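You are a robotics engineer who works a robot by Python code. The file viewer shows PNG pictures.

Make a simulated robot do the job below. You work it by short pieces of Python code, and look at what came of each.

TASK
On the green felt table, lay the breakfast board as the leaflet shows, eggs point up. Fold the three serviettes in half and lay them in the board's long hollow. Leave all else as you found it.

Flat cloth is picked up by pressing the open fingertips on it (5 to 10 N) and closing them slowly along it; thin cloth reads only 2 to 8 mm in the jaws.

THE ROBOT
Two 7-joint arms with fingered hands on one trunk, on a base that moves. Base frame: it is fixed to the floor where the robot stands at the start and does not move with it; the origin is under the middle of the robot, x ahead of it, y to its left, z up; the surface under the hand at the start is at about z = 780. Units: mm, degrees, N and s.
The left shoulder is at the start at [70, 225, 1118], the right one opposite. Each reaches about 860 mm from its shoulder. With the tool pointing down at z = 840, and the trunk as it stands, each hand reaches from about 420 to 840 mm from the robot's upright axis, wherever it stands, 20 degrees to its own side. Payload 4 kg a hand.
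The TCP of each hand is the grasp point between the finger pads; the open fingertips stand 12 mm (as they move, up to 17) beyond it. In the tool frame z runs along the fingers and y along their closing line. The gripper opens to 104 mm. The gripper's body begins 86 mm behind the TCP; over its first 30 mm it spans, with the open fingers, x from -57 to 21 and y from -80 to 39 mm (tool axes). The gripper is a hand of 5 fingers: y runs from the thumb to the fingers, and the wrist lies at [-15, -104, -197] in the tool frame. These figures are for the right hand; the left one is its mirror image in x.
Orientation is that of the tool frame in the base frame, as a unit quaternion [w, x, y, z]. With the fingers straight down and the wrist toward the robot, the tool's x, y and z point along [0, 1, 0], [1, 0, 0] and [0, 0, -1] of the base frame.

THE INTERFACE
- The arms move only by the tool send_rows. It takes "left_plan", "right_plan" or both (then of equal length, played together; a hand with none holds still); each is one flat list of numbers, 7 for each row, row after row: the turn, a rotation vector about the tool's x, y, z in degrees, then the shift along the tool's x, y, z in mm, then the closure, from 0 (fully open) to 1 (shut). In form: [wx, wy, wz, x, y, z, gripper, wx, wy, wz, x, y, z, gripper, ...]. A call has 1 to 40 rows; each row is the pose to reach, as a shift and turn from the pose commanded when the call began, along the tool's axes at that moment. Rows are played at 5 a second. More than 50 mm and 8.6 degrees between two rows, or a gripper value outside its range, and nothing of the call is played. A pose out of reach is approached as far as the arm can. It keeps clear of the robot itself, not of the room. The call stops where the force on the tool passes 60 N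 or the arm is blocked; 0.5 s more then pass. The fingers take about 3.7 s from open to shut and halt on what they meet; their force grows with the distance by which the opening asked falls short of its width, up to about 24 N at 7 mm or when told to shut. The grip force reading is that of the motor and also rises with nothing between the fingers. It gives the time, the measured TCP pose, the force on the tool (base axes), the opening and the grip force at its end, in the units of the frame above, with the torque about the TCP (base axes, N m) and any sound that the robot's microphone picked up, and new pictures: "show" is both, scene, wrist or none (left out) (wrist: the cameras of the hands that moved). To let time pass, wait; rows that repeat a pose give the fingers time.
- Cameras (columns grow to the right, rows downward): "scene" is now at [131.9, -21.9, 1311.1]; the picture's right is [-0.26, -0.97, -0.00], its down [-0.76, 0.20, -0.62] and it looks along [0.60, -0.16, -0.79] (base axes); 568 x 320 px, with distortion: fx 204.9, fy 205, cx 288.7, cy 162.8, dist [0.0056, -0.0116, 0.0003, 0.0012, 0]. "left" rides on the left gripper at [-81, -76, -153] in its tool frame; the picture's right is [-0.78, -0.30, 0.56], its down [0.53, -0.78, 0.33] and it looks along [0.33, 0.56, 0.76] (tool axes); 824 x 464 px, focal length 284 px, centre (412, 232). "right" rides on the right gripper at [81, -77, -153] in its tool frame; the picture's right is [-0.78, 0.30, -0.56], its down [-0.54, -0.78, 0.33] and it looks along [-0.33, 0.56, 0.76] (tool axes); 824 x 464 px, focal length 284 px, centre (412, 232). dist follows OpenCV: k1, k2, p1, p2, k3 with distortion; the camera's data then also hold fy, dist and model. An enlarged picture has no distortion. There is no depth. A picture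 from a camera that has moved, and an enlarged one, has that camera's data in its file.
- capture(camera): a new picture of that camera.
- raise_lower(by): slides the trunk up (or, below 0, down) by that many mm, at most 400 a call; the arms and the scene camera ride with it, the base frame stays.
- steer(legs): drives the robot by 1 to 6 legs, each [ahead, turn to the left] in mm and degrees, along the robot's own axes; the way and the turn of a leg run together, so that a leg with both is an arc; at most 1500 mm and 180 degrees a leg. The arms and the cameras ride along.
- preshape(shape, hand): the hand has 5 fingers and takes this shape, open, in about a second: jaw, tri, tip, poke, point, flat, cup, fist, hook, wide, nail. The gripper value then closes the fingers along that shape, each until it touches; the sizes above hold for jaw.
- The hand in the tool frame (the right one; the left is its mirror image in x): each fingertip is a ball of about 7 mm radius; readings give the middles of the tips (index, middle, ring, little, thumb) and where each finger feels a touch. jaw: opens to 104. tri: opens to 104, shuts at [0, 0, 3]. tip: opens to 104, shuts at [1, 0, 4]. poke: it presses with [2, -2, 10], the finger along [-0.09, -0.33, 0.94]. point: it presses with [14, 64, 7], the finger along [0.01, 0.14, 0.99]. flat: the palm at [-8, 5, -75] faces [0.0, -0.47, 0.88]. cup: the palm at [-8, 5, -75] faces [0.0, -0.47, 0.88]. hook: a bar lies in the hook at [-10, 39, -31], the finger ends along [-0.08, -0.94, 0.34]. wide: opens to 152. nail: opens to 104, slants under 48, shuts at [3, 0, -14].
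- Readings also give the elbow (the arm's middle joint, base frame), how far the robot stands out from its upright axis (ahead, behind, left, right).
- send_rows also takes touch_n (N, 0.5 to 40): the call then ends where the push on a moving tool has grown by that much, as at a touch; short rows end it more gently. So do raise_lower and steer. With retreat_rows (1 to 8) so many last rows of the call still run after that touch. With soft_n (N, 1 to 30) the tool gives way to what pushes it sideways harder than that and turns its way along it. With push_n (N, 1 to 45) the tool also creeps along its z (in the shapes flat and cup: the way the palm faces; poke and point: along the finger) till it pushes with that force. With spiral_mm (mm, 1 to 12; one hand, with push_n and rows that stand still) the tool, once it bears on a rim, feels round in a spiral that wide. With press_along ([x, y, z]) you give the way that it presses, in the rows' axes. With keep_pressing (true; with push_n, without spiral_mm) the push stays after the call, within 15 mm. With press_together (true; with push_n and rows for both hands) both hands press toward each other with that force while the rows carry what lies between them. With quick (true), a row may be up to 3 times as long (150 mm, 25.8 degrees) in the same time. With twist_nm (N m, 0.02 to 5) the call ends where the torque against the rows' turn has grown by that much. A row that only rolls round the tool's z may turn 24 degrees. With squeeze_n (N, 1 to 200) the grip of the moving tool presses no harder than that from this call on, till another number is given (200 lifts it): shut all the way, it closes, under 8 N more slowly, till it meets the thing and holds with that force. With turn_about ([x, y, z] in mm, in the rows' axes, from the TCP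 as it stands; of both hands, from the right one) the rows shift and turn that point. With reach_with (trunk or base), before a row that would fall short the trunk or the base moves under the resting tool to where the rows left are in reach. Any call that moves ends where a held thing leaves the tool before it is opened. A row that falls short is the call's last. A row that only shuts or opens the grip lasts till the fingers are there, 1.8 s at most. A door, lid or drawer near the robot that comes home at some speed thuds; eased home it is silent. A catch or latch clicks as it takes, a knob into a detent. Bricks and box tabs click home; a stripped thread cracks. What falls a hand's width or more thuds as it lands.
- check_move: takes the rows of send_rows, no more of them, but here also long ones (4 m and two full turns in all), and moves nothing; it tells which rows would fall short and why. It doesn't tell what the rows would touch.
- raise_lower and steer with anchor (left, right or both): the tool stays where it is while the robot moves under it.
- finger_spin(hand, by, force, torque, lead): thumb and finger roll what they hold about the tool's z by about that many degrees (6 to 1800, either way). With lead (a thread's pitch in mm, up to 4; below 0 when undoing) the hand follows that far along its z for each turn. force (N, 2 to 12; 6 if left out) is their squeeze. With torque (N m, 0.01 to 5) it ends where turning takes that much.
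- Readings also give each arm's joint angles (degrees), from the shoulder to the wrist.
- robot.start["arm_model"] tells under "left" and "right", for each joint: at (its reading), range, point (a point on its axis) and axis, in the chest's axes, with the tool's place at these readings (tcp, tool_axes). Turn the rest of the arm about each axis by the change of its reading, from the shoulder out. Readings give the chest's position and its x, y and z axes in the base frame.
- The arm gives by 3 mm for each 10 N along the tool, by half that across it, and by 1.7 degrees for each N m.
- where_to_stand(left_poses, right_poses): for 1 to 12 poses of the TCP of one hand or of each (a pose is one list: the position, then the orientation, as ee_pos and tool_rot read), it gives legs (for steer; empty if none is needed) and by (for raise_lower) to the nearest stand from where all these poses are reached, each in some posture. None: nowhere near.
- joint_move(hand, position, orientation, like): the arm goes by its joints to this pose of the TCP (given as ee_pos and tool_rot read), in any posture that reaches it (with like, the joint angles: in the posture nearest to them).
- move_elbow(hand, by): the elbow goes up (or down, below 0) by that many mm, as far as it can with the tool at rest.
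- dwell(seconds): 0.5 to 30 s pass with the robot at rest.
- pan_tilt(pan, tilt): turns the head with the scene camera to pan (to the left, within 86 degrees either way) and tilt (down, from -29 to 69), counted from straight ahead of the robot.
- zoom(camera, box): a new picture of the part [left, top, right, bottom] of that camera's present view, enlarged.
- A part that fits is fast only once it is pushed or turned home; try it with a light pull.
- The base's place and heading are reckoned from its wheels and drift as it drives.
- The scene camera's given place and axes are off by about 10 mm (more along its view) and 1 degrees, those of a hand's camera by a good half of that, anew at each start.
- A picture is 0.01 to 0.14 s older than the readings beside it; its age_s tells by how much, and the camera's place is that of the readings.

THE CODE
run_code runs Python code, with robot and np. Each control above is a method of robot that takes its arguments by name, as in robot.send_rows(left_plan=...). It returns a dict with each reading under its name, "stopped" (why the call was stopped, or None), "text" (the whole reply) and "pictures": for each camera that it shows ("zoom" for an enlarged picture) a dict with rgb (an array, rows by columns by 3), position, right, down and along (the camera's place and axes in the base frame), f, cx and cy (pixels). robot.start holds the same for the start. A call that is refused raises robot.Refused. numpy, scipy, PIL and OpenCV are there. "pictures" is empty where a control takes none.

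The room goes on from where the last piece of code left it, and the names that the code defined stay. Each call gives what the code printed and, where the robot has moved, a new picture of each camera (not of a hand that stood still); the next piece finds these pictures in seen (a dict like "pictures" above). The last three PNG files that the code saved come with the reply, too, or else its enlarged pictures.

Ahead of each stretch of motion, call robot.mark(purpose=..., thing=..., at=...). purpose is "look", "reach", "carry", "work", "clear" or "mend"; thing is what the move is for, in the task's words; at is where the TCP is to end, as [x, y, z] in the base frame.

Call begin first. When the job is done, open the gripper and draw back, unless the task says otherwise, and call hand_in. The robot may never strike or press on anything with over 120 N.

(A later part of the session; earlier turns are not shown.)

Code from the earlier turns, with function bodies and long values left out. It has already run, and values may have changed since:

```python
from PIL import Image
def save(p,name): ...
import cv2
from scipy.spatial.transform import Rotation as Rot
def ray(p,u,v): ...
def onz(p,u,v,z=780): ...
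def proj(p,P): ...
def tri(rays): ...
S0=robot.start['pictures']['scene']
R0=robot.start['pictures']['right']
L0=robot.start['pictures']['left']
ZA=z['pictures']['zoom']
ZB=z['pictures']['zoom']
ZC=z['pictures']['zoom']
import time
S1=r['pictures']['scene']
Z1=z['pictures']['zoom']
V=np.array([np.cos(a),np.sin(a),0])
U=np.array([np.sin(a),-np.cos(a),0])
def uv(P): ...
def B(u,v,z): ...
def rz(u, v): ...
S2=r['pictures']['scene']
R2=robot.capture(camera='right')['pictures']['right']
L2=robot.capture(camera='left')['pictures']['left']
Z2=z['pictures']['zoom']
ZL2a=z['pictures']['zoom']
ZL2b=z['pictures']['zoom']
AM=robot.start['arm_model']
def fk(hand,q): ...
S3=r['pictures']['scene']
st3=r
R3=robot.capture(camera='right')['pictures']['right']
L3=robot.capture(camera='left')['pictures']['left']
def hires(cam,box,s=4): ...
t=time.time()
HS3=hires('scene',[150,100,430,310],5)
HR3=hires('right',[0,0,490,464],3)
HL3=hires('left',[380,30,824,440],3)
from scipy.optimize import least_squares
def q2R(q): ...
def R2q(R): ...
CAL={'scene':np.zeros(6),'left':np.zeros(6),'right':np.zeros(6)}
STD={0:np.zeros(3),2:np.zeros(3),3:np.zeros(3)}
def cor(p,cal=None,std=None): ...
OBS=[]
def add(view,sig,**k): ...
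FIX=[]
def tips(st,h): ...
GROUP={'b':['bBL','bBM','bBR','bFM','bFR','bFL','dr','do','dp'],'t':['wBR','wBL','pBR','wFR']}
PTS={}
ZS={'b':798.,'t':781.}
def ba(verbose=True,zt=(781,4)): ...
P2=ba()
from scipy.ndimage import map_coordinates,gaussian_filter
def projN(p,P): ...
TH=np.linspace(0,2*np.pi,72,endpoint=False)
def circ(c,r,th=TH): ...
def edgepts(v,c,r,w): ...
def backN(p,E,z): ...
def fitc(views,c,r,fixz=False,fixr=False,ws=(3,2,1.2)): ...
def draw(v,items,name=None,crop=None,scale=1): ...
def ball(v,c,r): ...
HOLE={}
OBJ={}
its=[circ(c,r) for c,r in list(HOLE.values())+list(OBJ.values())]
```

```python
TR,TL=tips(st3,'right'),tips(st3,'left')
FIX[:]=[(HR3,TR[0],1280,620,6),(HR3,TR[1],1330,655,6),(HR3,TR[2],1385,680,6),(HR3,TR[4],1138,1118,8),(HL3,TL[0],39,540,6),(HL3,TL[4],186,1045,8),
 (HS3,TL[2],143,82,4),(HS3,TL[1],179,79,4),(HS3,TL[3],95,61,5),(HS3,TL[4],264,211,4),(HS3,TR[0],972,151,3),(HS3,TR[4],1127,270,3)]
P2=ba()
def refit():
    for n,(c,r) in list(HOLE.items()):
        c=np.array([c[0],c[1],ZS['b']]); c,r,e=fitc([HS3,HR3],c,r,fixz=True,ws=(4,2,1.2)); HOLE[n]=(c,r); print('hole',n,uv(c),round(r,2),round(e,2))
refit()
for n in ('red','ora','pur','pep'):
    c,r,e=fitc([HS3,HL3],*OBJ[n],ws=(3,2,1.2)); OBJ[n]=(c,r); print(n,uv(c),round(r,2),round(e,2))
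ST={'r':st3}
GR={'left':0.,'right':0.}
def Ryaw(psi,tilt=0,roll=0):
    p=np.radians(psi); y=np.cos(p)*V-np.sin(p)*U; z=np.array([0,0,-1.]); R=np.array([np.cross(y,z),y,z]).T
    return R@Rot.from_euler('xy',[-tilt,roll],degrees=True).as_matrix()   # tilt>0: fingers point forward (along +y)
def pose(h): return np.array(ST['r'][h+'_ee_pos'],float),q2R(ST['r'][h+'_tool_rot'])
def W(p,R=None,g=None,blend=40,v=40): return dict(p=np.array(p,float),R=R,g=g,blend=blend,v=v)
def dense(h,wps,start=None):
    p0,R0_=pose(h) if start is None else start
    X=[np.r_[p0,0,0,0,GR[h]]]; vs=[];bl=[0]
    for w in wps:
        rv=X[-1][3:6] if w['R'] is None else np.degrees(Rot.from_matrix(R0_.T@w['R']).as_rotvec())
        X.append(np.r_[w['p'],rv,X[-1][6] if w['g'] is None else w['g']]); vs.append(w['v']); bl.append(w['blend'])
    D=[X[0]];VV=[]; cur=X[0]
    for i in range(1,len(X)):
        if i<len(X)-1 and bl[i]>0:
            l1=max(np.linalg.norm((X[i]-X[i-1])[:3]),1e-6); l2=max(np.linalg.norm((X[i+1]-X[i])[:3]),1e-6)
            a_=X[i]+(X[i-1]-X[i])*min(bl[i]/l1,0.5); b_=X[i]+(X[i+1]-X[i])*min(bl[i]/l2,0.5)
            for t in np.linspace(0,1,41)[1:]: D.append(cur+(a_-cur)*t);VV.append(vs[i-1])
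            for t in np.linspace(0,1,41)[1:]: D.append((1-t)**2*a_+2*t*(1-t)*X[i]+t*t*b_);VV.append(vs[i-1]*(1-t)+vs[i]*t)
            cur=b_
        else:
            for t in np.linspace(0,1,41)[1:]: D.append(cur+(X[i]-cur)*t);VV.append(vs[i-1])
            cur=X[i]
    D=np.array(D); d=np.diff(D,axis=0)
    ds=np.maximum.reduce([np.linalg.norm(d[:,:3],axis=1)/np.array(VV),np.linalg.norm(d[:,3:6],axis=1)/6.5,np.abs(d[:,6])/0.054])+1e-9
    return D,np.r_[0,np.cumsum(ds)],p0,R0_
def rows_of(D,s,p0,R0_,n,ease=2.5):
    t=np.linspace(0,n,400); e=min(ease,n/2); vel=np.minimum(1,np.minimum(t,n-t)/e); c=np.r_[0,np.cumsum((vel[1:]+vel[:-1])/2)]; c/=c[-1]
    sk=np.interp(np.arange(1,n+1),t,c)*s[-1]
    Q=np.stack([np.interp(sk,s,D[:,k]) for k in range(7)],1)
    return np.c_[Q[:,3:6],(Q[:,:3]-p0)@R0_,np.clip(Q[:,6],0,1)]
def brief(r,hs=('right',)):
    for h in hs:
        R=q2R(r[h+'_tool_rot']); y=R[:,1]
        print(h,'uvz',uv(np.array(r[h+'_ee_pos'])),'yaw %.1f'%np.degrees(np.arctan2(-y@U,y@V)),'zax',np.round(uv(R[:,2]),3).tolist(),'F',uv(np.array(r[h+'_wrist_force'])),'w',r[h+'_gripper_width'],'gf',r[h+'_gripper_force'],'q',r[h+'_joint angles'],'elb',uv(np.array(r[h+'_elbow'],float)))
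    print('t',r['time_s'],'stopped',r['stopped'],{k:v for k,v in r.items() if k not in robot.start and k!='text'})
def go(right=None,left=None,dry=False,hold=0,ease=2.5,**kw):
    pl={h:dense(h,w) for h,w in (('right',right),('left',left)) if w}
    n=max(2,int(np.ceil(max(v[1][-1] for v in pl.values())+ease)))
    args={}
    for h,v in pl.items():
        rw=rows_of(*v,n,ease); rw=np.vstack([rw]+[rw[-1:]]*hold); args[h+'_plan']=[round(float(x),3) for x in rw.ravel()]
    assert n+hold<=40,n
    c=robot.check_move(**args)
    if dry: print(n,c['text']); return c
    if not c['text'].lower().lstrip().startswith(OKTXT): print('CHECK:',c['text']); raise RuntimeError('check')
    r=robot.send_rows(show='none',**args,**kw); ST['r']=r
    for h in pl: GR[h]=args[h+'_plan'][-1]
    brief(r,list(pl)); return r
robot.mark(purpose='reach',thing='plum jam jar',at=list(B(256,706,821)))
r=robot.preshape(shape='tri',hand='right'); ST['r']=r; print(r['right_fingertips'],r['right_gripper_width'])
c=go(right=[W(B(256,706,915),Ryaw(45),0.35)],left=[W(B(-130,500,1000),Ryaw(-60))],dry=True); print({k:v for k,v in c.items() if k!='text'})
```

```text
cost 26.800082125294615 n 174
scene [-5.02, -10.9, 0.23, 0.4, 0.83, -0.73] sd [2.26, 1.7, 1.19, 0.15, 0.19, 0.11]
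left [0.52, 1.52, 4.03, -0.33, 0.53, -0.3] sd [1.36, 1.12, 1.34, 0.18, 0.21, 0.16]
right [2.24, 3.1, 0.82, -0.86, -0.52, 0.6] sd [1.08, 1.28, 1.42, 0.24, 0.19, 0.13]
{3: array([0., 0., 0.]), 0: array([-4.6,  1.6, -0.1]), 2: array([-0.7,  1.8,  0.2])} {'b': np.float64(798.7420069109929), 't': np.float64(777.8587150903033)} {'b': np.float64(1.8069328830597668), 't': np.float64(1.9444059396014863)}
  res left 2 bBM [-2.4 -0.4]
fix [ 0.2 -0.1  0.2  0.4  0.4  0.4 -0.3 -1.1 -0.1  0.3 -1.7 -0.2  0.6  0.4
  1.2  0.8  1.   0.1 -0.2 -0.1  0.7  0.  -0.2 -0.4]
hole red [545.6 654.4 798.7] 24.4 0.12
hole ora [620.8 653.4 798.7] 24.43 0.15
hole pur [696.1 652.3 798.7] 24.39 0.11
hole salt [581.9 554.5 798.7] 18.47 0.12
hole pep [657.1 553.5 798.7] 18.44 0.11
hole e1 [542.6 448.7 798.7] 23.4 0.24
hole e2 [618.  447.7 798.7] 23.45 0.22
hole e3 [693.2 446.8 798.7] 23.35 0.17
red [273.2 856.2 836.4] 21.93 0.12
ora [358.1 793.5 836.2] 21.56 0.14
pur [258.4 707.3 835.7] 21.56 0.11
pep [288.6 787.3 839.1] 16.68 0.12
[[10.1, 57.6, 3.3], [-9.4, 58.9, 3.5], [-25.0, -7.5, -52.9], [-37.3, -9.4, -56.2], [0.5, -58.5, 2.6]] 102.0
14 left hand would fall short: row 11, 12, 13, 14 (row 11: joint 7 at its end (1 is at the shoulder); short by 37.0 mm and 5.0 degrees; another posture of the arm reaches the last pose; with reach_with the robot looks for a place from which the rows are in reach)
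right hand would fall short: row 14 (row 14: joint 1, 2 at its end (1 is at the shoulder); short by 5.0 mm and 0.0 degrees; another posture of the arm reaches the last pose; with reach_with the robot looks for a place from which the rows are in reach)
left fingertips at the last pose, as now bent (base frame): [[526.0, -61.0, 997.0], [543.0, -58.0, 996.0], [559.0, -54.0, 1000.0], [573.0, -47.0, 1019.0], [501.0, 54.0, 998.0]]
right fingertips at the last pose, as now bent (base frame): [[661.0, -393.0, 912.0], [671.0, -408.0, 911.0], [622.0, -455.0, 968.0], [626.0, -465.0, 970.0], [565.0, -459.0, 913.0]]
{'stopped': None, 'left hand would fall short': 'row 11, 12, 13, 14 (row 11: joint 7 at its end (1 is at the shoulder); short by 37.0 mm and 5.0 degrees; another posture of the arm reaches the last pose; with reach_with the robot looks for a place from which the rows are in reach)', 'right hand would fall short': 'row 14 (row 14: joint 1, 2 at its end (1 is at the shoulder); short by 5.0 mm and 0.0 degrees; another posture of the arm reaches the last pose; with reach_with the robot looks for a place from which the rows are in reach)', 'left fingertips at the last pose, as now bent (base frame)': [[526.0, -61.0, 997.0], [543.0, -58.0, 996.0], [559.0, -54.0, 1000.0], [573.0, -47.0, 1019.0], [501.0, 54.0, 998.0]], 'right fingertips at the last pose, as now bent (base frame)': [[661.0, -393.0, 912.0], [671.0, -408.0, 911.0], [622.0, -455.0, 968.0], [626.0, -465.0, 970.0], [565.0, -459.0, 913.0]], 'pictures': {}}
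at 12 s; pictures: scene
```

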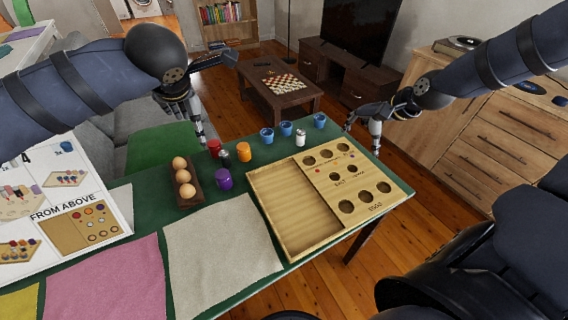

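```python
def chest(r=None):
    r=ST['r'] if r is None else r
    A=np.array(r['chest axes']).T; u_,_,vt=np.linalg.svd(A); return np.array(r['chest position'],float),u_@vt
_AX={h:np.array([np.array(a_)/np.linalg.norm(a_) for a_ in AM[h]['axis']]) for h in AM}
_PT={h:np.array(AM[h]['point']) for h in AM}
def rod(a_,t):
    K=np.array([[0,-a_[2],a_[1]],[a_[2],0,-a_[0]],[-a_[1],a_[0],0]]); return np.eye(3)+np.sin(t)*K+(1-np.cos(t))*K@K
def fkj(h,q,ch):
    m=AM[h]; R=ch[1].copy(); t=ch[0].copy(); P=[];A=[]
    for i in range(7):
        p=_PT[h][i]; P.append(R@p+t); A.append(R@_AX[h][i]); Ri=rod(_AX[h][i],np.radians(q[i]-m['at'][i])); t=R@(p-Ri@p)+t; R=R@Ri
    tcp=R@np.array(m['tcp'])+t; P=np.array(P);A=np.array(A)
    J=np.vstack([np.cross(A,tcp-P).T,200*A.T])
    return tcp,R@np.array(m['tool_axes']).T,P,J
RNG=np.array(AM['right']['range'])
def ik(h,p,R,q0,ch=None,center=0.0,it=60):
    ch=chest() if ch is None else ch; q=np.array(q0,float); mid=RNG.mean(1); half=(RNG[:,1]-RNG[:,0])/2
    for k in range(it):
        t,Rr,P,J=fkj(h,q,ch); e=np.r_[p-t,200*Rot.from_matrix(R@Rr.T).as_rotvec()]
        Ji=J.T@np.linalg.inv(J@J.T+100*np.eye(6)); dq=np.degrees(Ji@e)
        if center and k<it-12:
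            x=(q-mid)/half; g=-x**5*center; g[3]=0; dq+=(np.eye(7)-np.linalg.pinv(J)@J)@g
        dq*=min(1,20/max(np.abs(dq).max(),1e-9)); q=np.clip(q+dq,RNG[:,0],RNG[:,1])
    t,Rr,P,J=fkj(h,q,ch); e=np.r_[p-t,200*Rot.from_matrix(R@Rr.T).as_rotvec()]
    return q,float(np.linalg.norm(e)),P
def margin(q): return np.minimum(q-RNG[:,0],RNG[:,1]-q).min()
def sols(h,p,R,ch=None,n=24):
    rs=np.random.RandomState(0); out=[]
    for i in range(n):
        q,e,P=ik(h,p,R,rs.uniform(RNG[:,0],RNG[:,1]),ch,center=25,it=90)
        if e<1 and not any(np.abs(q-o[0]).max()<25 for o in out): out.append((q,margin(q),uv(P[3])))
    return sorted(out,key=lambda o:-o[1])
for n,p,y in [('pur',B(258,707,821),20),('red',B(273,856,821),-20),('c3',B(705,826,805),-15),('hpur',B(696,652,828),0),('e1',B(543,449,830),0),('e1',B(543,449,830),45),('egg',B(150,830,820),60)]:
    print(n,y)
    for o in sols('right',p,Ryaw(y))[:4]: print('   ',o[0].round(),round(o[1]),o[2].round())
for n,p,y in [('rest',B(-130,500,1000),-60),('w',B(183,600,790),-90)]:
    print('L',n,y)
    for o in sols('left',p,Ryaw(y))[:4]: print('   ',o[0].round(),round(o[1]),o[2].round())
```

```text
pur 20
    [ 61.  32. -69. 101.  41. -71.  46.] 43 [574. 458. 983.]
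    [  85.   34. -102.  101. -130.   55. -117.] 34 [ 581.  486. 1092.]
red -20
    [  87.   10. -106.   55. -121.   63. -100.] 33 [ 452.  528. 1097.]
    [ 72.  10. -74.  55.  34. -75.  68.] 33 [ 452.  515. 1024.]
    [  52.  -17.   -0.   55.  150.   76. -149.] 6 [315. 459. 940.]
c3 -15
    [ 51.  36. -12.  48.  32. -63.   1.] 46 [605. 426. 965.]
    [ 59.  47. -46.  48.  54. -54.  11.] 46 [ 644.  414. 1008.]
    [ 53.  21.  23.  48.   4. -68. -16.] 44 [539. 457. 948.]
    [ 63.   9.  56.  48. -25. -65. -34.] 32 [482. 493. 980.]
hpur 0
    [  6.  67.  -0.  95.  64. -61.   6.] 49 [721. 239. 991.]
    [-37. 108.   6.  95.  90. -21.  20.] 29 [ 730.  283. 1188.]
    [100.   1. 117.  95. 122.  68.  73.] 24 [ 435.  527. 1165.]
    [ 83.  -5.  99.  95. -45. -83. -96.] 18 [ 405.  528. 1077.]
e1 0
e1 45
    [-33.  45.  39. 133.  80. -81. -33.] 11 [661.  96. 920.]
    [117.   4. 129. 133.  99.  79.   5.] 11 [ 453.  498. 1258.]
    [ -0. 121. -46. 133.  -4.   8.  80.] 11 [ 707.  220. 1277.]
    [  5. 119. -49. 133. -30.   9. 105.] 11 [ 714.  206. 1265.]
egg 60
    [ 80.   2. -88.  35. -77.  50. 146.] 25 [ 404.  525. 1061.]
    [ 72.  -0. -62.  35.  77. -58. -34.] 23 [ 394.  517. 1026.]
L rest -60
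    [ 68.  93. -53. 123. -62.  70. 149.] 21 [-362.  189. 1130.]
    [  8. 125. -16. 123. -28.  44. 119.] 21 [-306.  179. 1303.]
    [ -1.  83.  22. 123. 112. -78. -27.] 21 [-360.  204. 1083.]
    [-18.  86.  36. 123. -66.  75. 151.] 21 [-362.  198. 1101.]
L w -90
    [ 57.  29. -68.  96.  81. -65. -34.] 48 [-179.  443.  960.]
    [ 72.  31. -90.  96. -87.  50. 147.] 25 [-192.  468. 1030.]
at 12 s; pictures: none, as the robot has not moved
```

```python
def jpath(h,q1,n=8):
    q0=np.array(ST['r'][h+'_joint angles']); ch=chest()
    for t in np.linspace(0,1,n+1):
        p,R,P,J=fkj(h,q0+(q1-q0)*t,ch); print('  ',uv(p).round(),np.round(uv(R[:,2]),2).tolist(),'elb',uv(P[3]).round())
qt,e,P=ik('right',B(258,707,915),Ryaw(30),[61,32,-69,101,41,-71,46],center=25); print(qt,e)
jpath('right',qt)
# leaflet corners
for n,obs in dict(BR=[(S0,289,141),(L0,557,235),(S3,134,233),(L3,375,413)],TR=[(S0,291,47),(L0,468,0)],TL=[(L0,204,171)],BL=[(S0,172,139)]).items():
    if len(obs)>1: P,e=tri([ray(cor(v),u,w) for v,u,w in obs]); print(n,uv(P),np.round(e,1))
print(uv(onz(cor(S0),172,139,778)))
c=go(left=[W(B(-100,540,1040),Ryaw(0))],dry=True)
```

```text
[ 78.3  36.3 -75.8 101.9  60.5 -68.6  37.4] 1.9495557533891108e-13
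   [632. 545. 944.] [-0.0, -0.0, -1.0] elb [ 630.  232. 1370.]
   [656. 586. 954.] [-0.08, 0.26, -0.96] elb [ 683.  195. 1315.]
   [674. 620. 948.] [-0.1, 0.43, -0.9] elb [ 722.  180. 1246.]
   [670. 653. 924.] [-0.11, 0.49, -0.86] elb [ 744.  192. 1174.]
   [632. 689. 895.] [-0.14, 0.47, -0.87] elb [ 747.  228. 1108.]
   [558. 722. 873.] [-0.19, 0.38, -0.91] elb [ 732.  285. 1061.]
   [459. 741. 870.] [-0.21, 0.24, -0.95] elb [ 700.  352. 1037.]
   [353. 737. 887.] [-0.16, 0.09, -0.98] elb [ 653.  419. 1040.]
   [258. 707. 915.] [0.0, -0.0, -1.0] elb [ 593.  476. 1067.]
BR [ -8.8 662.7 780.4] [3.2 4.5 1.1 0.5]
TR [  -5.7  597.8 1128.1] [4.1 4.1]
[-432.8  667.9  778. ]
12 every row is in reach
left fingertips at the last pose, as now bent (base frame): [[602.0, -64.0, 1037.0], [607.0, -47.0, 1036.0], [613.0, -31.0, 1040.0], [614.0, -16.0, 1059.0], [491.0, -27.0, 1038.0]]
at 12 s; pictures: scene
```

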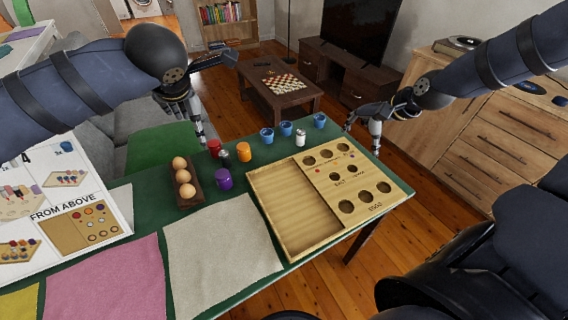

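```python
Ps=[]
for n,obs in dict(cup=[(S0,282,63),(L0,453,37),(S3,66,146),(S1,68,117)],plum=[(S0,280,112),(L0,508,178),(S3,101,207),(L3,309,390)],BR=[(S0,289,141),(L0,557,235),(S3,134,233),(L3,375,413)]).items():
    P,e=tri([ray(cor(v),u,w) for v,u,w in obs]); print(n,uv(P),np.round(e,1)); Ps.append(uv(P))
d=Ps[0]-Ps[2]; d[0]=0; d/=np.linalg.norm(d); print('top',Ps[2]+300*d)
```

```text
cup [ -35.7  795.9 1001.2] [2.8 2.7 2.  5.9]
plum [-38.5 711.8 870.7] [1.5 0.6 2.5 0.7]
BR [ -8.8 662.7 780.4] [3.2 4.5 1.1 0.5]
top [  -8.8  817.7 1037.3]
at 12 s; pictures: none, as the robot has not moved
```

```python
OKTXT='every row is in reach'
robot.mark(purpose='clear',thing='room over the jam jars',at=list(B(-100,540,1040)))
go(left=[W(B(-100,540,1040),Ryaw(0))])
pt=B(258,707,950); qt,e,P=ik('right',pt,Ryaw(10),[61,32,-69,101,41,-71,46],center=25); print(qt,e); jpath('right',qt)
robot.mark(purpose='reach',thing='plum jam jar',at=list(B(258,707,819)))
r=robot.joint_move(hand='right',position=[float(x) for x in pt],orientation=R2q(Ryaw(10)),like=[float(x) for x in qt]); ST['r']=r; brief(r); st4=r
```

```text
left uvz [-100.4  540.  1040.1] yaw 0.0 zax [0.001, 0.002, -1.0] F [2.1 1.1 0.3] w 103.7 gf 0.0 q [99.6, 79.5, -72.5, 134.9, -99.8, 86.1, -125.8] elb [-354.2  263.3 1138. ]
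t 15.2 stopped None {"left joints allow a turn about the tool's z of": [30.0, -310.0]}
[ 90.7  33.4 -85.9 103.8  58.8 -76.9  64.1] 4.2279937831550536e-13
   [631. 545. 943.] [-0.0, -0.0, -1.0] elb [ 629.  233. 1370.]
   [658. 586. 957.] [-0.11, 0.29, -0.95] elb [ 685.  190. 1313.]
   [677. 621. 953.] [-0.15, 0.47, -0.87] elb [ 724.  174. 1240.]
   [668. 658. 931.] [-0.18, 0.54, -0.82] elb [ 745.  190. 1166.]
   [621. 698. 905.] [-0.23, 0.52, -0.82] elb [ 746.  235. 1103.]
   [539. 733. 892.] [-0.3, 0.43, -0.85] elb [ 729.  300. 1064.]
   [437. 750. 898.] [-0.31, 0.27, -0.91] elb [ 693.  373. 1055.]
   [337. 741. 920.] [-0.23, 0.11, -0.97] elb [ 641.  440. 1077.]
   [258. 707. 950.] [0.0, -0.0, -1.0] elb [ 578.  490. 1124.]
right uvz [257.5 707.3 949.6] yaw 10.1 zax [-0.001, 0.003, -1.0] F [ 0.7  1.4 -1.2] w 102.0 gf 0.1 q [88.4, 33.2, -82.9, 103.8, 57.4, -78.6, 63.1] elb [ 576.8  490.  1113. ]
t 19.3 stopped None {}
at 19 s; pictures: scene, right, left
```

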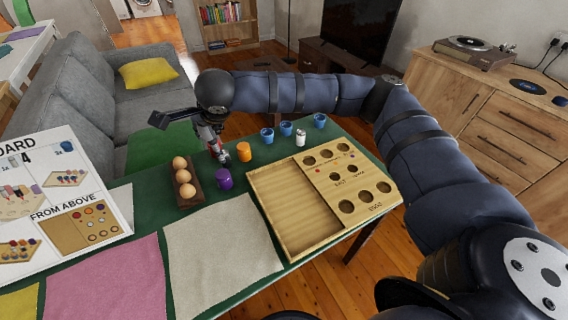

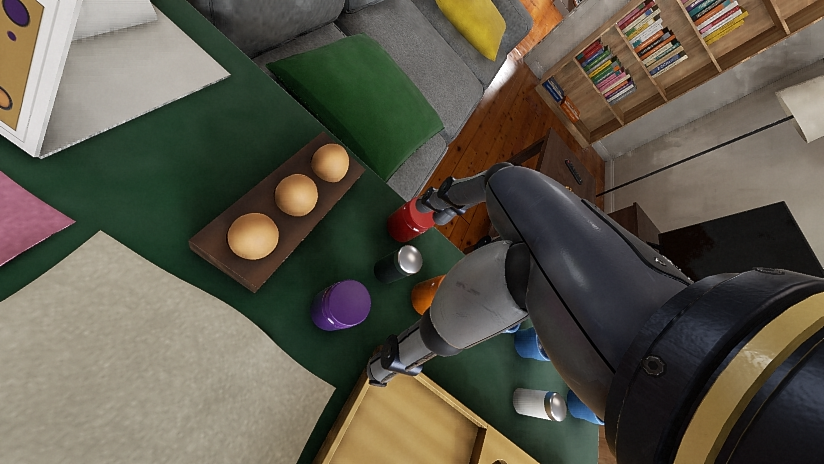

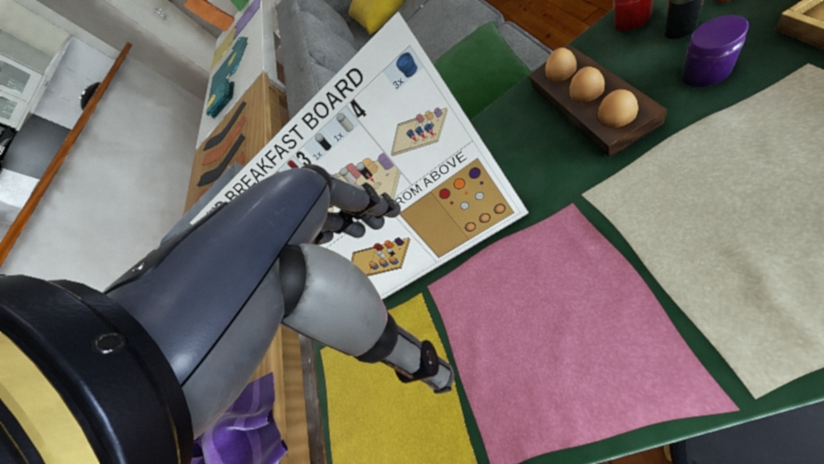

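```python
HR4=hires('right',[20,110,600,464],3); HR4['stand']=3
HL4=hires('left',[400,0,824,464],3); HL4['stand']=3
its=[circ(c,r) for c,r in list(HOLE.values())+list(OBJ.values())]+[np.array(list(PTS.values()))]
draw(HR4,its,'a.png'); draw(HL4,its,'b.png')
print(st4['chest position'])
for n in PTS: print(n,proj(cor(HR4),PTS[n]).round(),proj(cor(HL4),PTS[n]).round())
```

```text
[72.1, -220.0, 1118.3]
bBL [1091.  706.] [1153.   42.]
bBM [1401.  944.] [1865. -408.]
bBR [1722. 1190.] [ 3564. -1482.]
bFL [ 106. 2527.] [2919.  701.]
bFM [ 976. 2614.] [6222. -161.]
bFR [1661. 2668.] [ 78694. -19294.]
do [1532. 1388.] [3563. -952.]
dp [1649. 1461.] [ 4590. -1501.]
dr [1401. 1307.] [2821. -554.]
pBR [154. 335.] [521. 614.]
wBL [229. 360.] [546. 588.]
wBR [941. 836.] [1231.  194.]
wFR [  35. 2351.] [2563.  792.]
at 19 s; pictures: a.png, b.png
```

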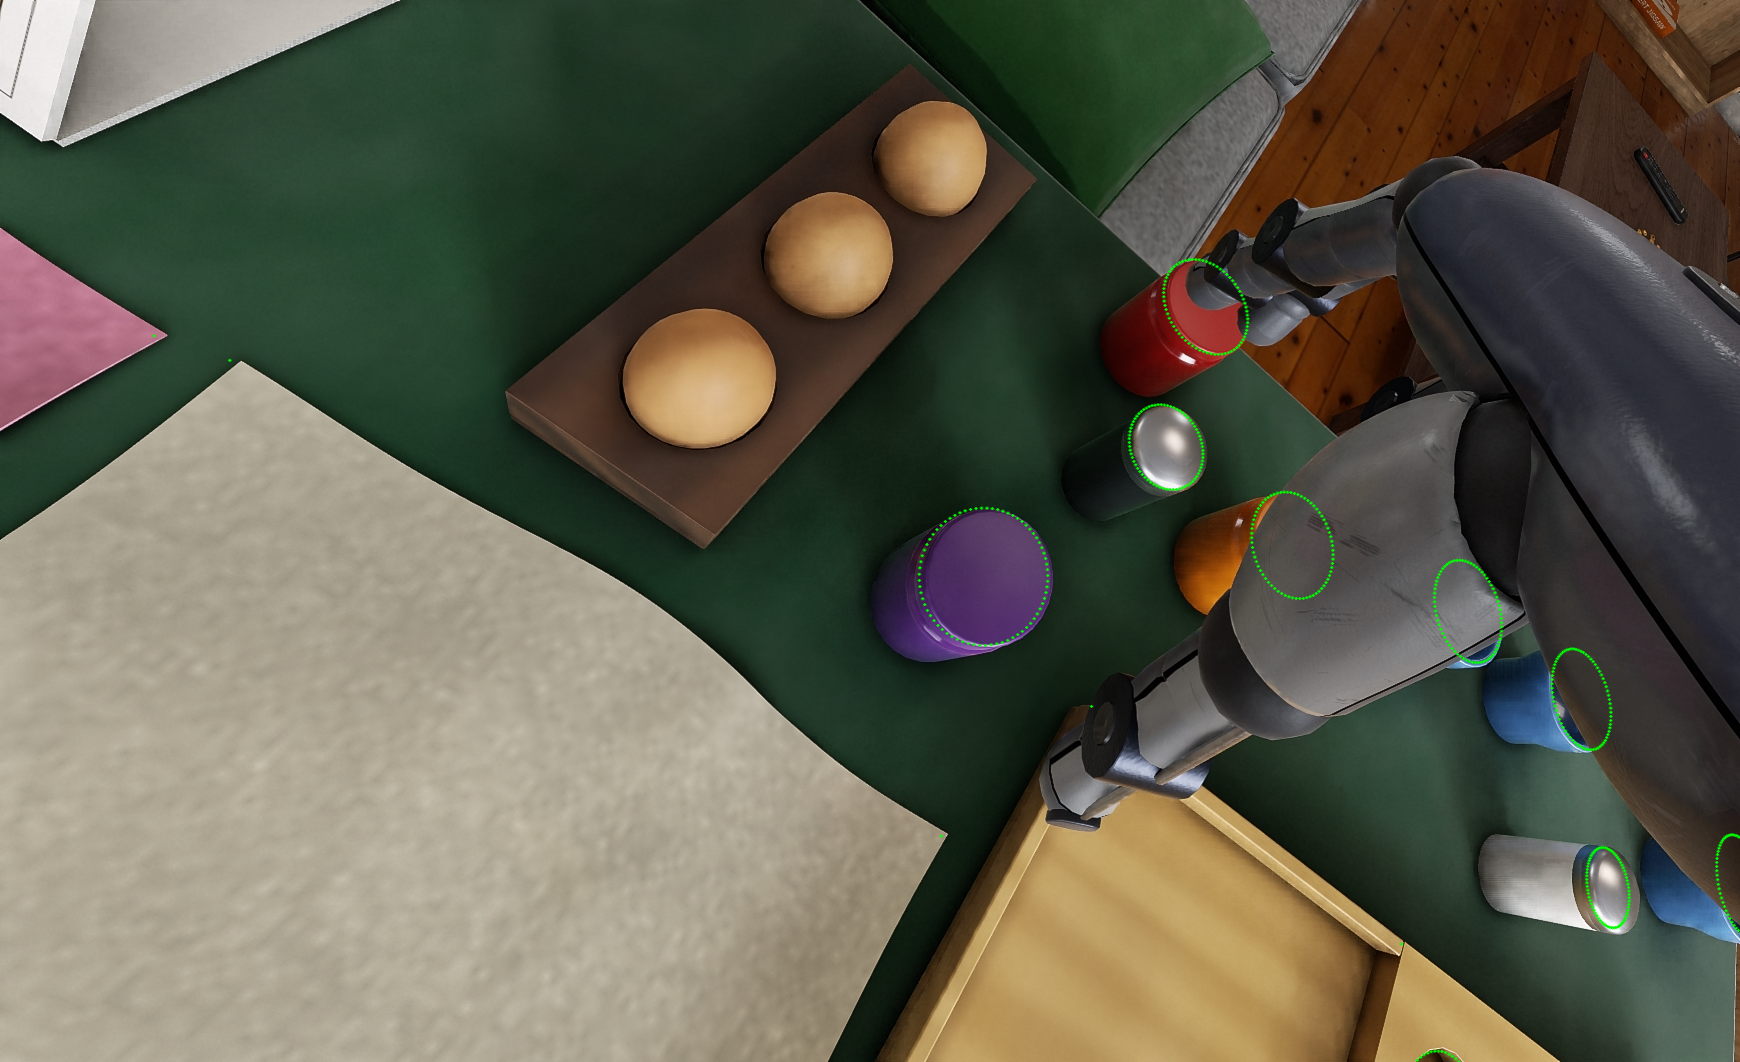

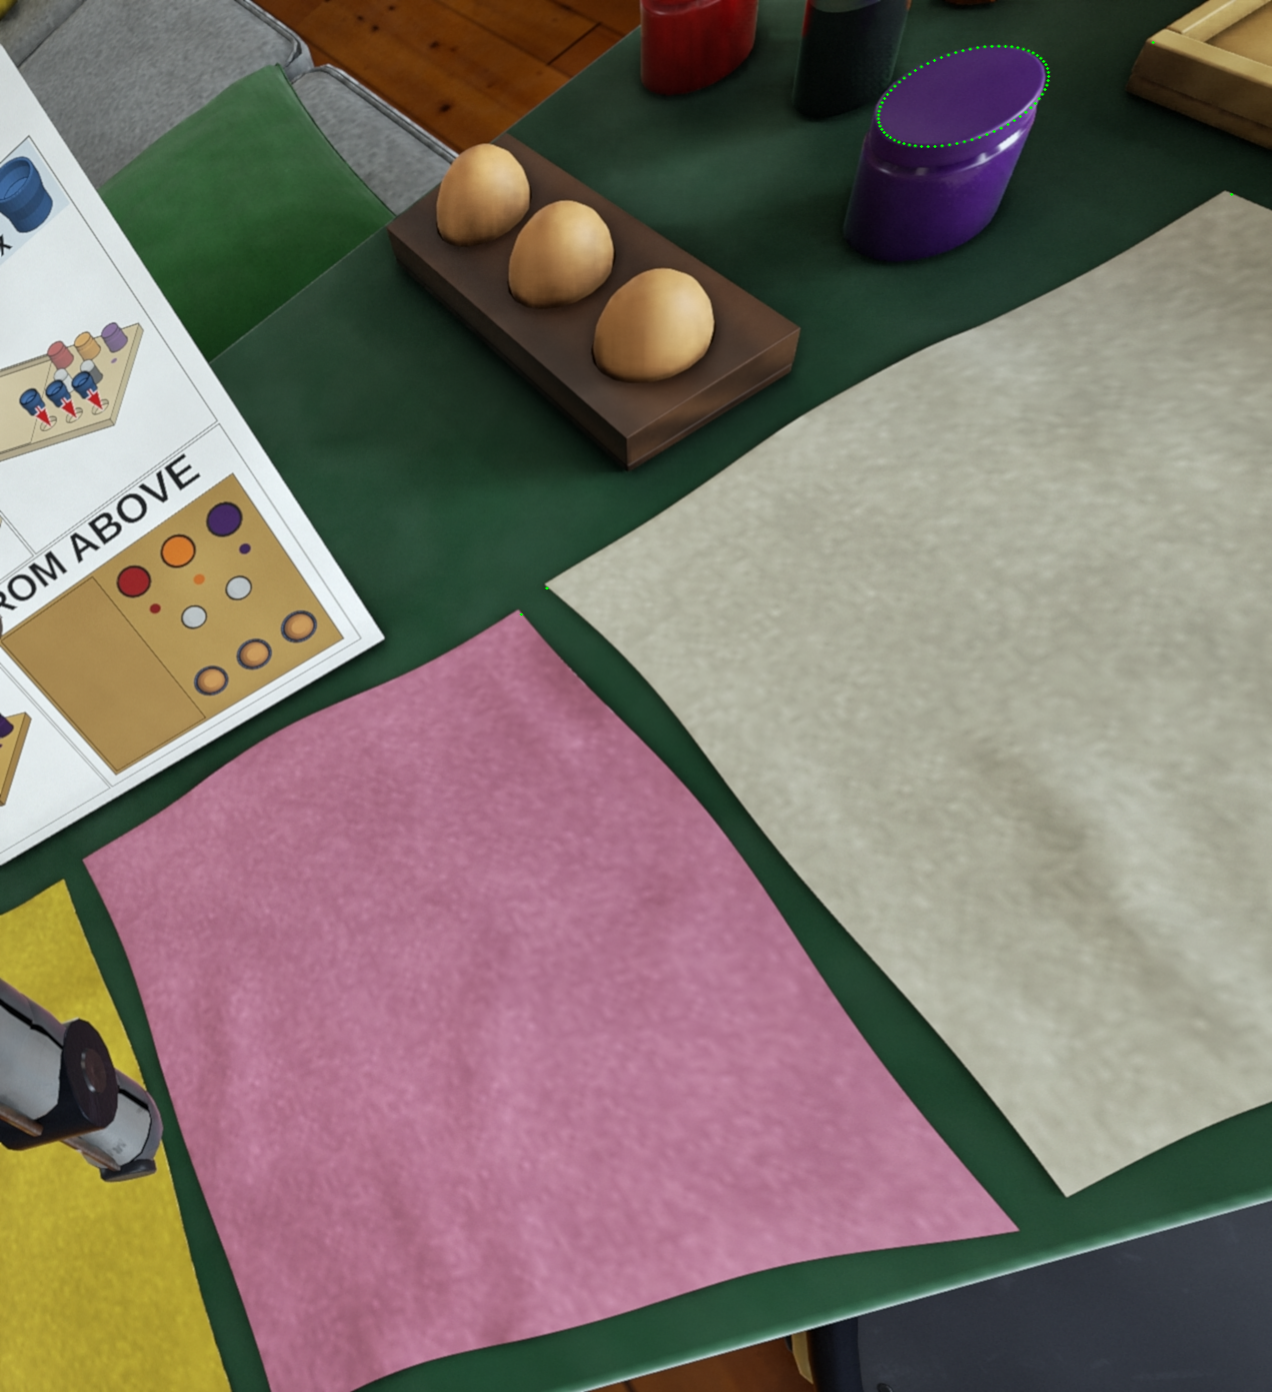

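```python
add(HR4,2,pBR=(167,335),wBL=(241,361),wBR=(947,834),bBM=(1404,943),yNL=(505,392),yNR=(716,535),yFL=(908,64),yFR=(1036,181))
add(HL4,2,pBR=(519,609),wBL=(545,584),wBR=(1226,191),yNL=(627,438),yNR=(800,329),yFL=(387,224),yFR=(507,134),wFL=(1066,1197),pFR=(1020,1231),pBL=(82,859))
add(HS3,2,yNL=(142,531),yFL=(90,311),yFR=(196,277))
add(HL3,2,yFL=(42,677))
add(S3,0.7,wFL=(177,321))
OBS.pop()
GROUP['t']+=['wFL','pFR','pBL']
P2=ba(); refit()
for n in ('red','ora','pur','pep'):
    c,r,e=fitc([HS3,HL3]+([HR4] if n in('pur','pep') else []),*OBJ[n],ws=(3,2,1.2)); OBJ[n]=(c,r); print(n,uv(c),round(r,2),round(e,2))
for n in PTS: print(n,uv(PTS[n]),P2[n])
EGG={}
for n,obs in dict(n=[(HS3,189,455),(HR4,700,378),(HL4,654,324)],m=[(HS3,168,382),(HR4,828,255),(HL4,561,254),(HL3,141,807)],f=[(HS3,149,316),(HR4,931,158),(HL4,483,194),(HL3,102,697)]).items():
    P,e=tri([ray(cor(v),u,w) for v,u,w in obs]); EGG[n]=P; print(n,uv(P),np.round(e,1))
def eggmask(v):
    hsv=cv2.cvtColor(v['rgb'],cv2.COLOR_RGB2HSV).astype(int); return ((hsv[...,0]>8)&(hsv[...,0]<24)&(hsv[...,2]>105)&(hsv[...,1]>50)).astype(np.float32)
def sideview(v,P,half=45,res=6):
    p=cor(v); d=P-p['position']; d/=np.linalg.norm(d); a=np.cross(d,[0,0,1.]);a/=np.linalg.norm(a); b=np.cross(d,a)
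    g=np.arange(-half*res,half*res)/res; Q=projN(p,P+g[None,:,None]*a+g[:,None,None]*b).astype(np.float32)
    return cv2.remap(np.asarray(v['rgb']).astype(np.uint8),Q[...,0],Q[...,1],cv2.INTER_CUBIC),np.degrees(np.arcsin(-d[2]))
rows=[]
for v in (HL4,HS3):
    ims=[sideview(v,EGG[n],35,6) for n in 'nmf']; print([round(i[1]) for i in ims]); rows.append(np.hstack([i[0] for i in ims]))
Image.fromarray(np.vstack(rows)).save('a.png')
```

```text
cost 29.65372503832355 n 221
scene [-6.83, -11.18, 0.52, 0.38, 1.0, -0.59] sd [1.7, 1.63, 1.04, 0.14, 0.14, 0.07]
left [0.15, 1.8, 3.74, -0.2, 0.66, -0.13] sd [1.11, 0.97, 1.15, 0.12, 0.15, 0.08]
right [2.08, 2.31, -0.38, -1.07, -0.57, 0.73] sd [0.97, 0.94, 1.12, 0.15, 0.17, 0.08]
{3: array([0., 0., 0.]), 0: array([-2.8,  1.2, -0.1]), 2: array([-0.2,  2.5,  0.2])} {'b': np.float64(800.2709597044047), 't': np.float64(779.3740409567139)} {'b': np.float64(1.0969343504061226), 't': np.float64(1.1784653424966522)}
  res left 2 bBM [-2.6 -0.5]
fix [ 0.3 -0.1  0.4  0.3  0.5  0.4  0.2 -1.5 -0.2  0.4 -1.5 -0.2  0.3  0.7
  0.9  1.1  0.7  0.3 -0.2  0.2  0.5 -0.1 -0.3 -0.7]
hole red [545.  653.  800.3] 24.34 0.11
hole ora [620.  651.7 800.3] 24.36 0.12
hole pur [695.  650.4 800.3] 24.32 0.12
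hole salt [580.9 553.3 800.3] 18.42 0.15
hole pep [655.9 552.1 800.3] 18.39 0.11
hole e1 [541.2 448.1 800.3] 23.33 0.23
hole e2 [616.5 446.8 800.3] 23.33 0.28
hole e3 [691.5 445.6 800.3] 23.25 0.19
red [274.1 855.7 837. ] 21.9 0.1
ora [358.7 792.5 837.2] 21.58 0.12
pur [259.  706.9 837. ] 21.46 0.16
pep [289.4 786.3 840.6] 16.66 0.11
bBL [328.9 704.  800.3] [0.9 0.7 1.1]
bBM [503.7 701.3 800.3] [0.8 0.8 1.1]
bBR [738.2 697.6 800.3] [1.1 1.3 1.1]
bFL [323.  396.1 800.2] [0.9 0.9 1.1]
bFM [498.4 391.7 800.2] [0.8 0.8 1.1]
bFR [732.4 387.8 800.3] [1.  1.4 1.1]
do [619.4 598.9 800.3] [0.9 0.9 1.1]
dp [694.6 597.6 800.3] [0.9 1.  1.1]
dr [544.3 600.  800.3] [0.9 0.8 1.1]
pBR [ 45.9 642.8 779.5] [0.8 0.7 1.2]
wBL [ 61.1 647.4 779.4] [0.8 0.7 1.2]
wBR [310.8 645.5 779.3] [0.8 0.7 1.2]
wFR [305.7 393.5 779.3] [0.9 0.9 1.5]
pBL [-204.4  645.3  779.4] [1.7 1.4 1.5]
pFR [ 41.4 390.3 779.4] [1.  0.9 1.5]
wFL [ 56.8 394.8 779.4] [1.  0.9 1.5]
yFL [115.5 867.  807.4] [1.6 0.8 1.8]
yFR [185.  869.2 804.6] [2.1 1.2 2.3]
yNL [117.1 674.5 806.2] [0.9 0.7 1.6]
yNR [187.2 676.  804.5] [0.9 0.9 2. ]
n [151.9 708.3 815.7] [0.6 0.4 0.9]
m [151.3 769.9 816. ] [0.5 0.9 0.8 0.4]
f [150.9 831.5 817. ] [0.8 0.9 0.5 0.6]
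[51, 47, 42]
[48, 45, 42]
at 19 s; pictures: a.png
```

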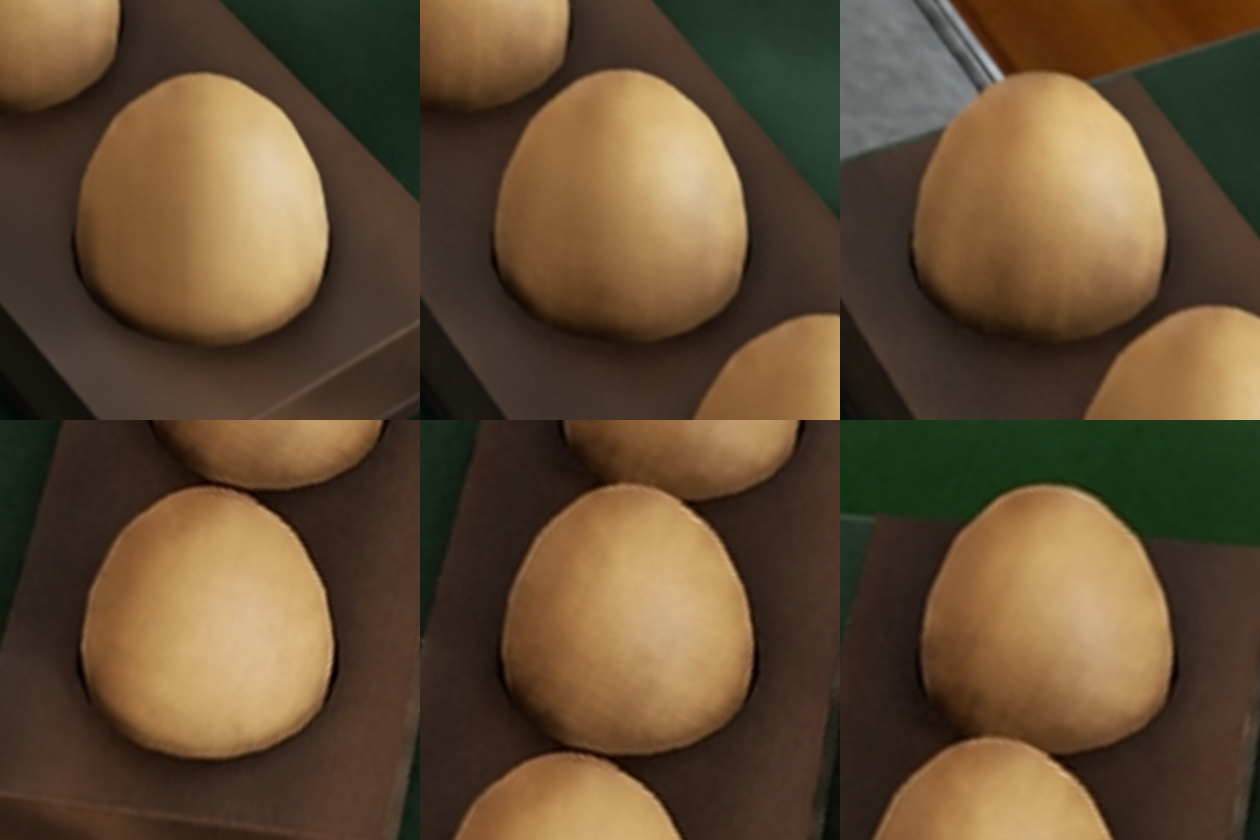

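```python
def at(P,z,R=None,off=(0,0)):
    p=np.array([P[0],P[1],z],float)
    if R is not None: p-=R@np.array([off[0],off[1],0])
    return p
def grip(h,g=1.0,n=2,**kw):
    r=robot.send_rows(show='none',**{h+'_plan':[0,0,0,0,0,0,g]*n},**kw); ST['r']=r; GR[h]=g; brief(r,[h]); print(r[h+'_fingertips']); return r
Rg=Ryaw(10); P=OBJ['pur'][0]
go(right=[W(at(P,870,Rg,(0.3,0.8)),Rg,0.34,v=25,blend=10),W(at(P,820,Rg,(0.3,0.8)),Rg,0.36,v=16)])
print(ST['r']['right_fingertips'])
H=hires('right',[280,170,486,402],3);H['stand']=3
draw(H,[circ(*OBJ['pur'])]+[ball(H,p,7) for p in tips(ST['r'],'right')],'a.png')
```

```text
right uvz [259.9 705.7 820.5] yaw 9.9 zax [-0.004, 0.0, -1.0] F [-0.9  1.  -1.7] w 66.6 gf 0.0 q [75.5, 33.2, -89.6, 101.6, 42.4, -68.4, 68.3] elb [ 577.   481.7 1048. ]
t 22.2 stopped None {"right joints allow a turn about the tool's z of": [140.0, -170.0]}
[[9.1, 39.7, 4.2], [-8.9, 40.4, 3.2], [-25.4, -6.4, -54.7], [-35.0, -8.3, -61.5], [-0.7, -40.5, 2.8]]
at 22 s; pictures: scene, right, a.png
```

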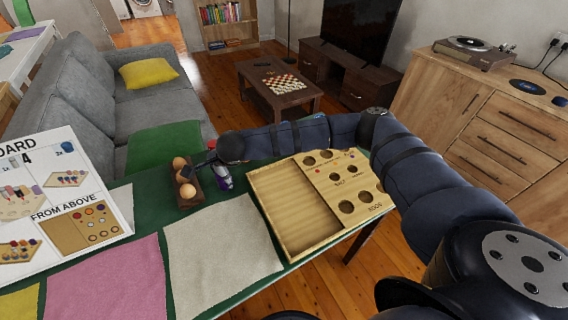

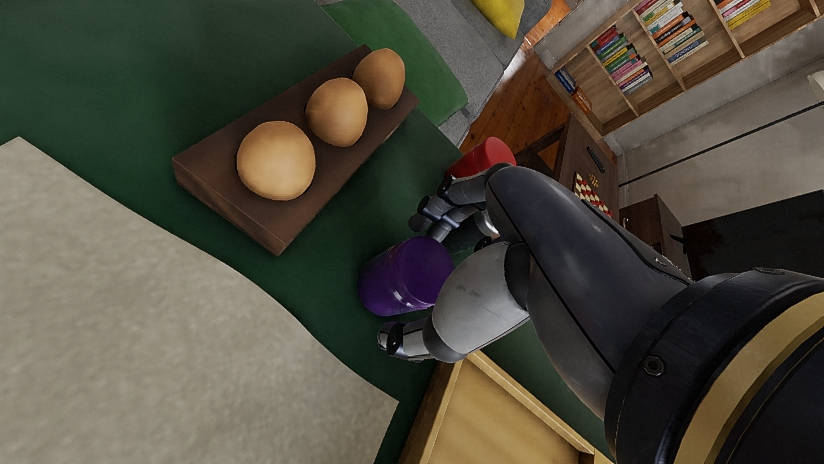

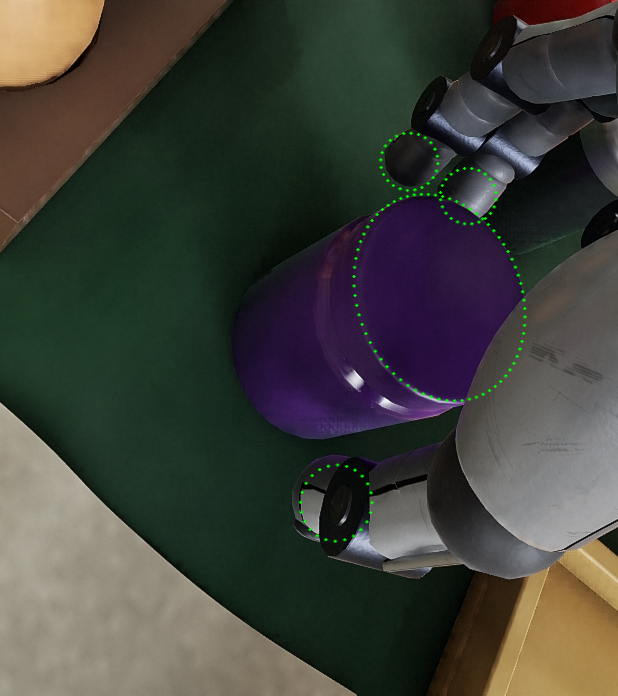

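```python
r=grip('right',1.0,2,squeeze_n=15)
print(r['text'][-600:])
```

```text
right uvz [260.5 705.7 820.2] yaw 9.9 zax [0.004, -0.0, -1.0] F [-0.   1.3 -1.5] w 37.4 gf 15.1 q [75.6, 33.1, -89.6, 101.5, 42.6, -68.6, 68.1] elb [ 576.   481.5 1049. ]
t 24.4 stopped None {'left_mean force': [0.34, -2.25, 2.38], 'right_mean force': [1.09, 0.35, -1.73], 'right_touch': [[7.0, 21.3, 4.0], [-7.5, 20.2, 4.9], None, None, [0.1, -23.0, 3.3]], "right joints allow a turn about the tool's z of": [140.0, -170.0]}
[[8.4, 25.4, 3.5], [-9.2, 25.6, 3.8], [-25.0, -6.9, -62.3], [-36.2, -7.5, -67.9], [-0.2, -28.1, 3.2]]
3.8], [-25.0, -6.9, -62.3], [-36.2, -7.5, -67.9], [-0.2, -28.1, 3.2]]
right_touch: [[7.0, 21.3, 4.0], [-7.5, 20.2, 4.9], -, -, [0.1, -23.0, 3.3]]
right_joint angles: [75.6, 33.1, -89.6, 101.5, 42.6, -68.6, 68.1]
right_elbow: [316.0, -681.0, 1049.0]
right joints allow a turn about the tool's z of: [140.0, -170.0]
trunk travel left (down, up): [-613.0, 327.0]
robot x, y, heading: [72.6, -219.9, -13.7]
stands out: [640.0, 270.0, 620.0, 450.0]
chest position: [72.1, -220.2, 1119.9]
chest axes: [[0.9704, -0.2414, -0.0002], [0.2414, 0.9704, -0.0001], [0.0002, 0.0, 1.0]]
head pan, tilt: [-30.0, 48.0]
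at 24 s; pictures: scene, right
```

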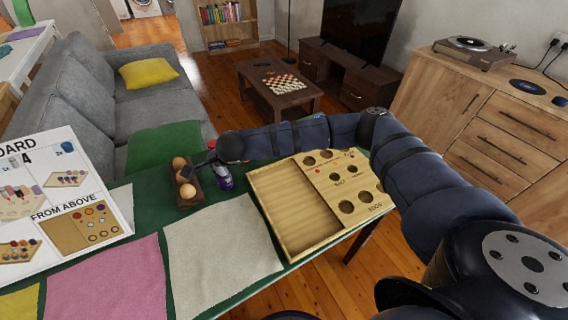

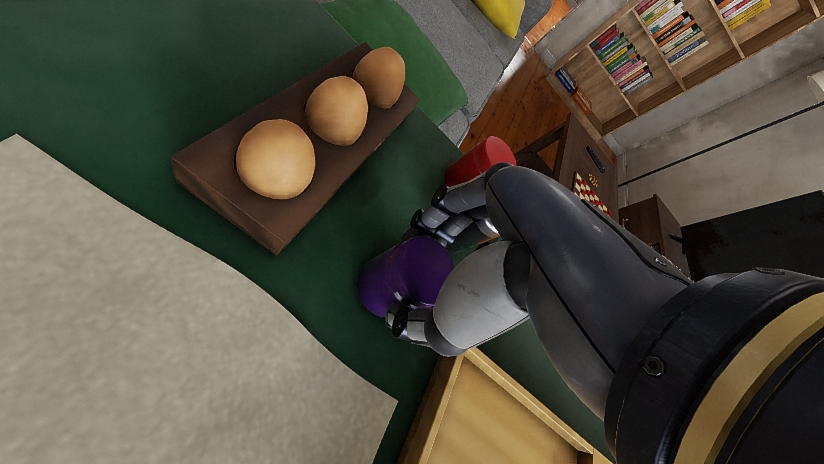

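```python
Hc=HOLE['pur'][0]; p0,_=pose('right'); Rp=Ryaw(5)
robot.mark(purpose='carry',thing='plum jam jar',at=list(at(Hc,826)))
go(right=[W(at(p0,890),None,None,blend=45,v=25),W(at(Hc,890,Rp,(0,-0.5)),Rp,blend=35,v=42),W(at(Hc,849,Rp,(0,-0.5)),Rp,v=18)])
print(ST['r']['right_fingertips'])
H=hires('right',[130,150,486,464],3);H['stand']=3
def cyl(p,R,off,r,zs): return [p+(circ([off[0],off[1],z],r))@R.T for z in zs]
p,R=pose('right')
draw(H,[circ(*h) for h in HOLE.values()]+[np.array(list(PTS.values()))]+cyl(p,R,(0,-0.5),22.5,[40.8])+cyl(p,R,(0,-0.5),21.5,[-16.8]),'a.png')
```

```text
right uvz [695.4 650.9 847.3] yaw 5.3 zax [-0.004, -0.002, -1.0] F [-0.3  0.8 -1.4] w 37.2 gf 14.9 q [71.8, 86.4, -83.6, 93.6, 85.7, -41.6, 4.5] elb [ 744.9  245.2 1108. ]
t 28.5 stopped None {'right_touch': [[7.0, 20.8, 3.1], [-6.5, 19.7, 4.3], None, None, [-0.1, -23.3, 2.7]], "right joints allow a turn about the tool's z of": [180.0, -150.0]}
[[8.4, 25.4, 3.5], [-9.2, 25.6, 3.8], [-25.9, -3.5, -66.5], [-37.6, -5.9, -71.0], [-0.2, -28.1, 3.2]]
at 28 s; pictures: scene, right, a.png
```

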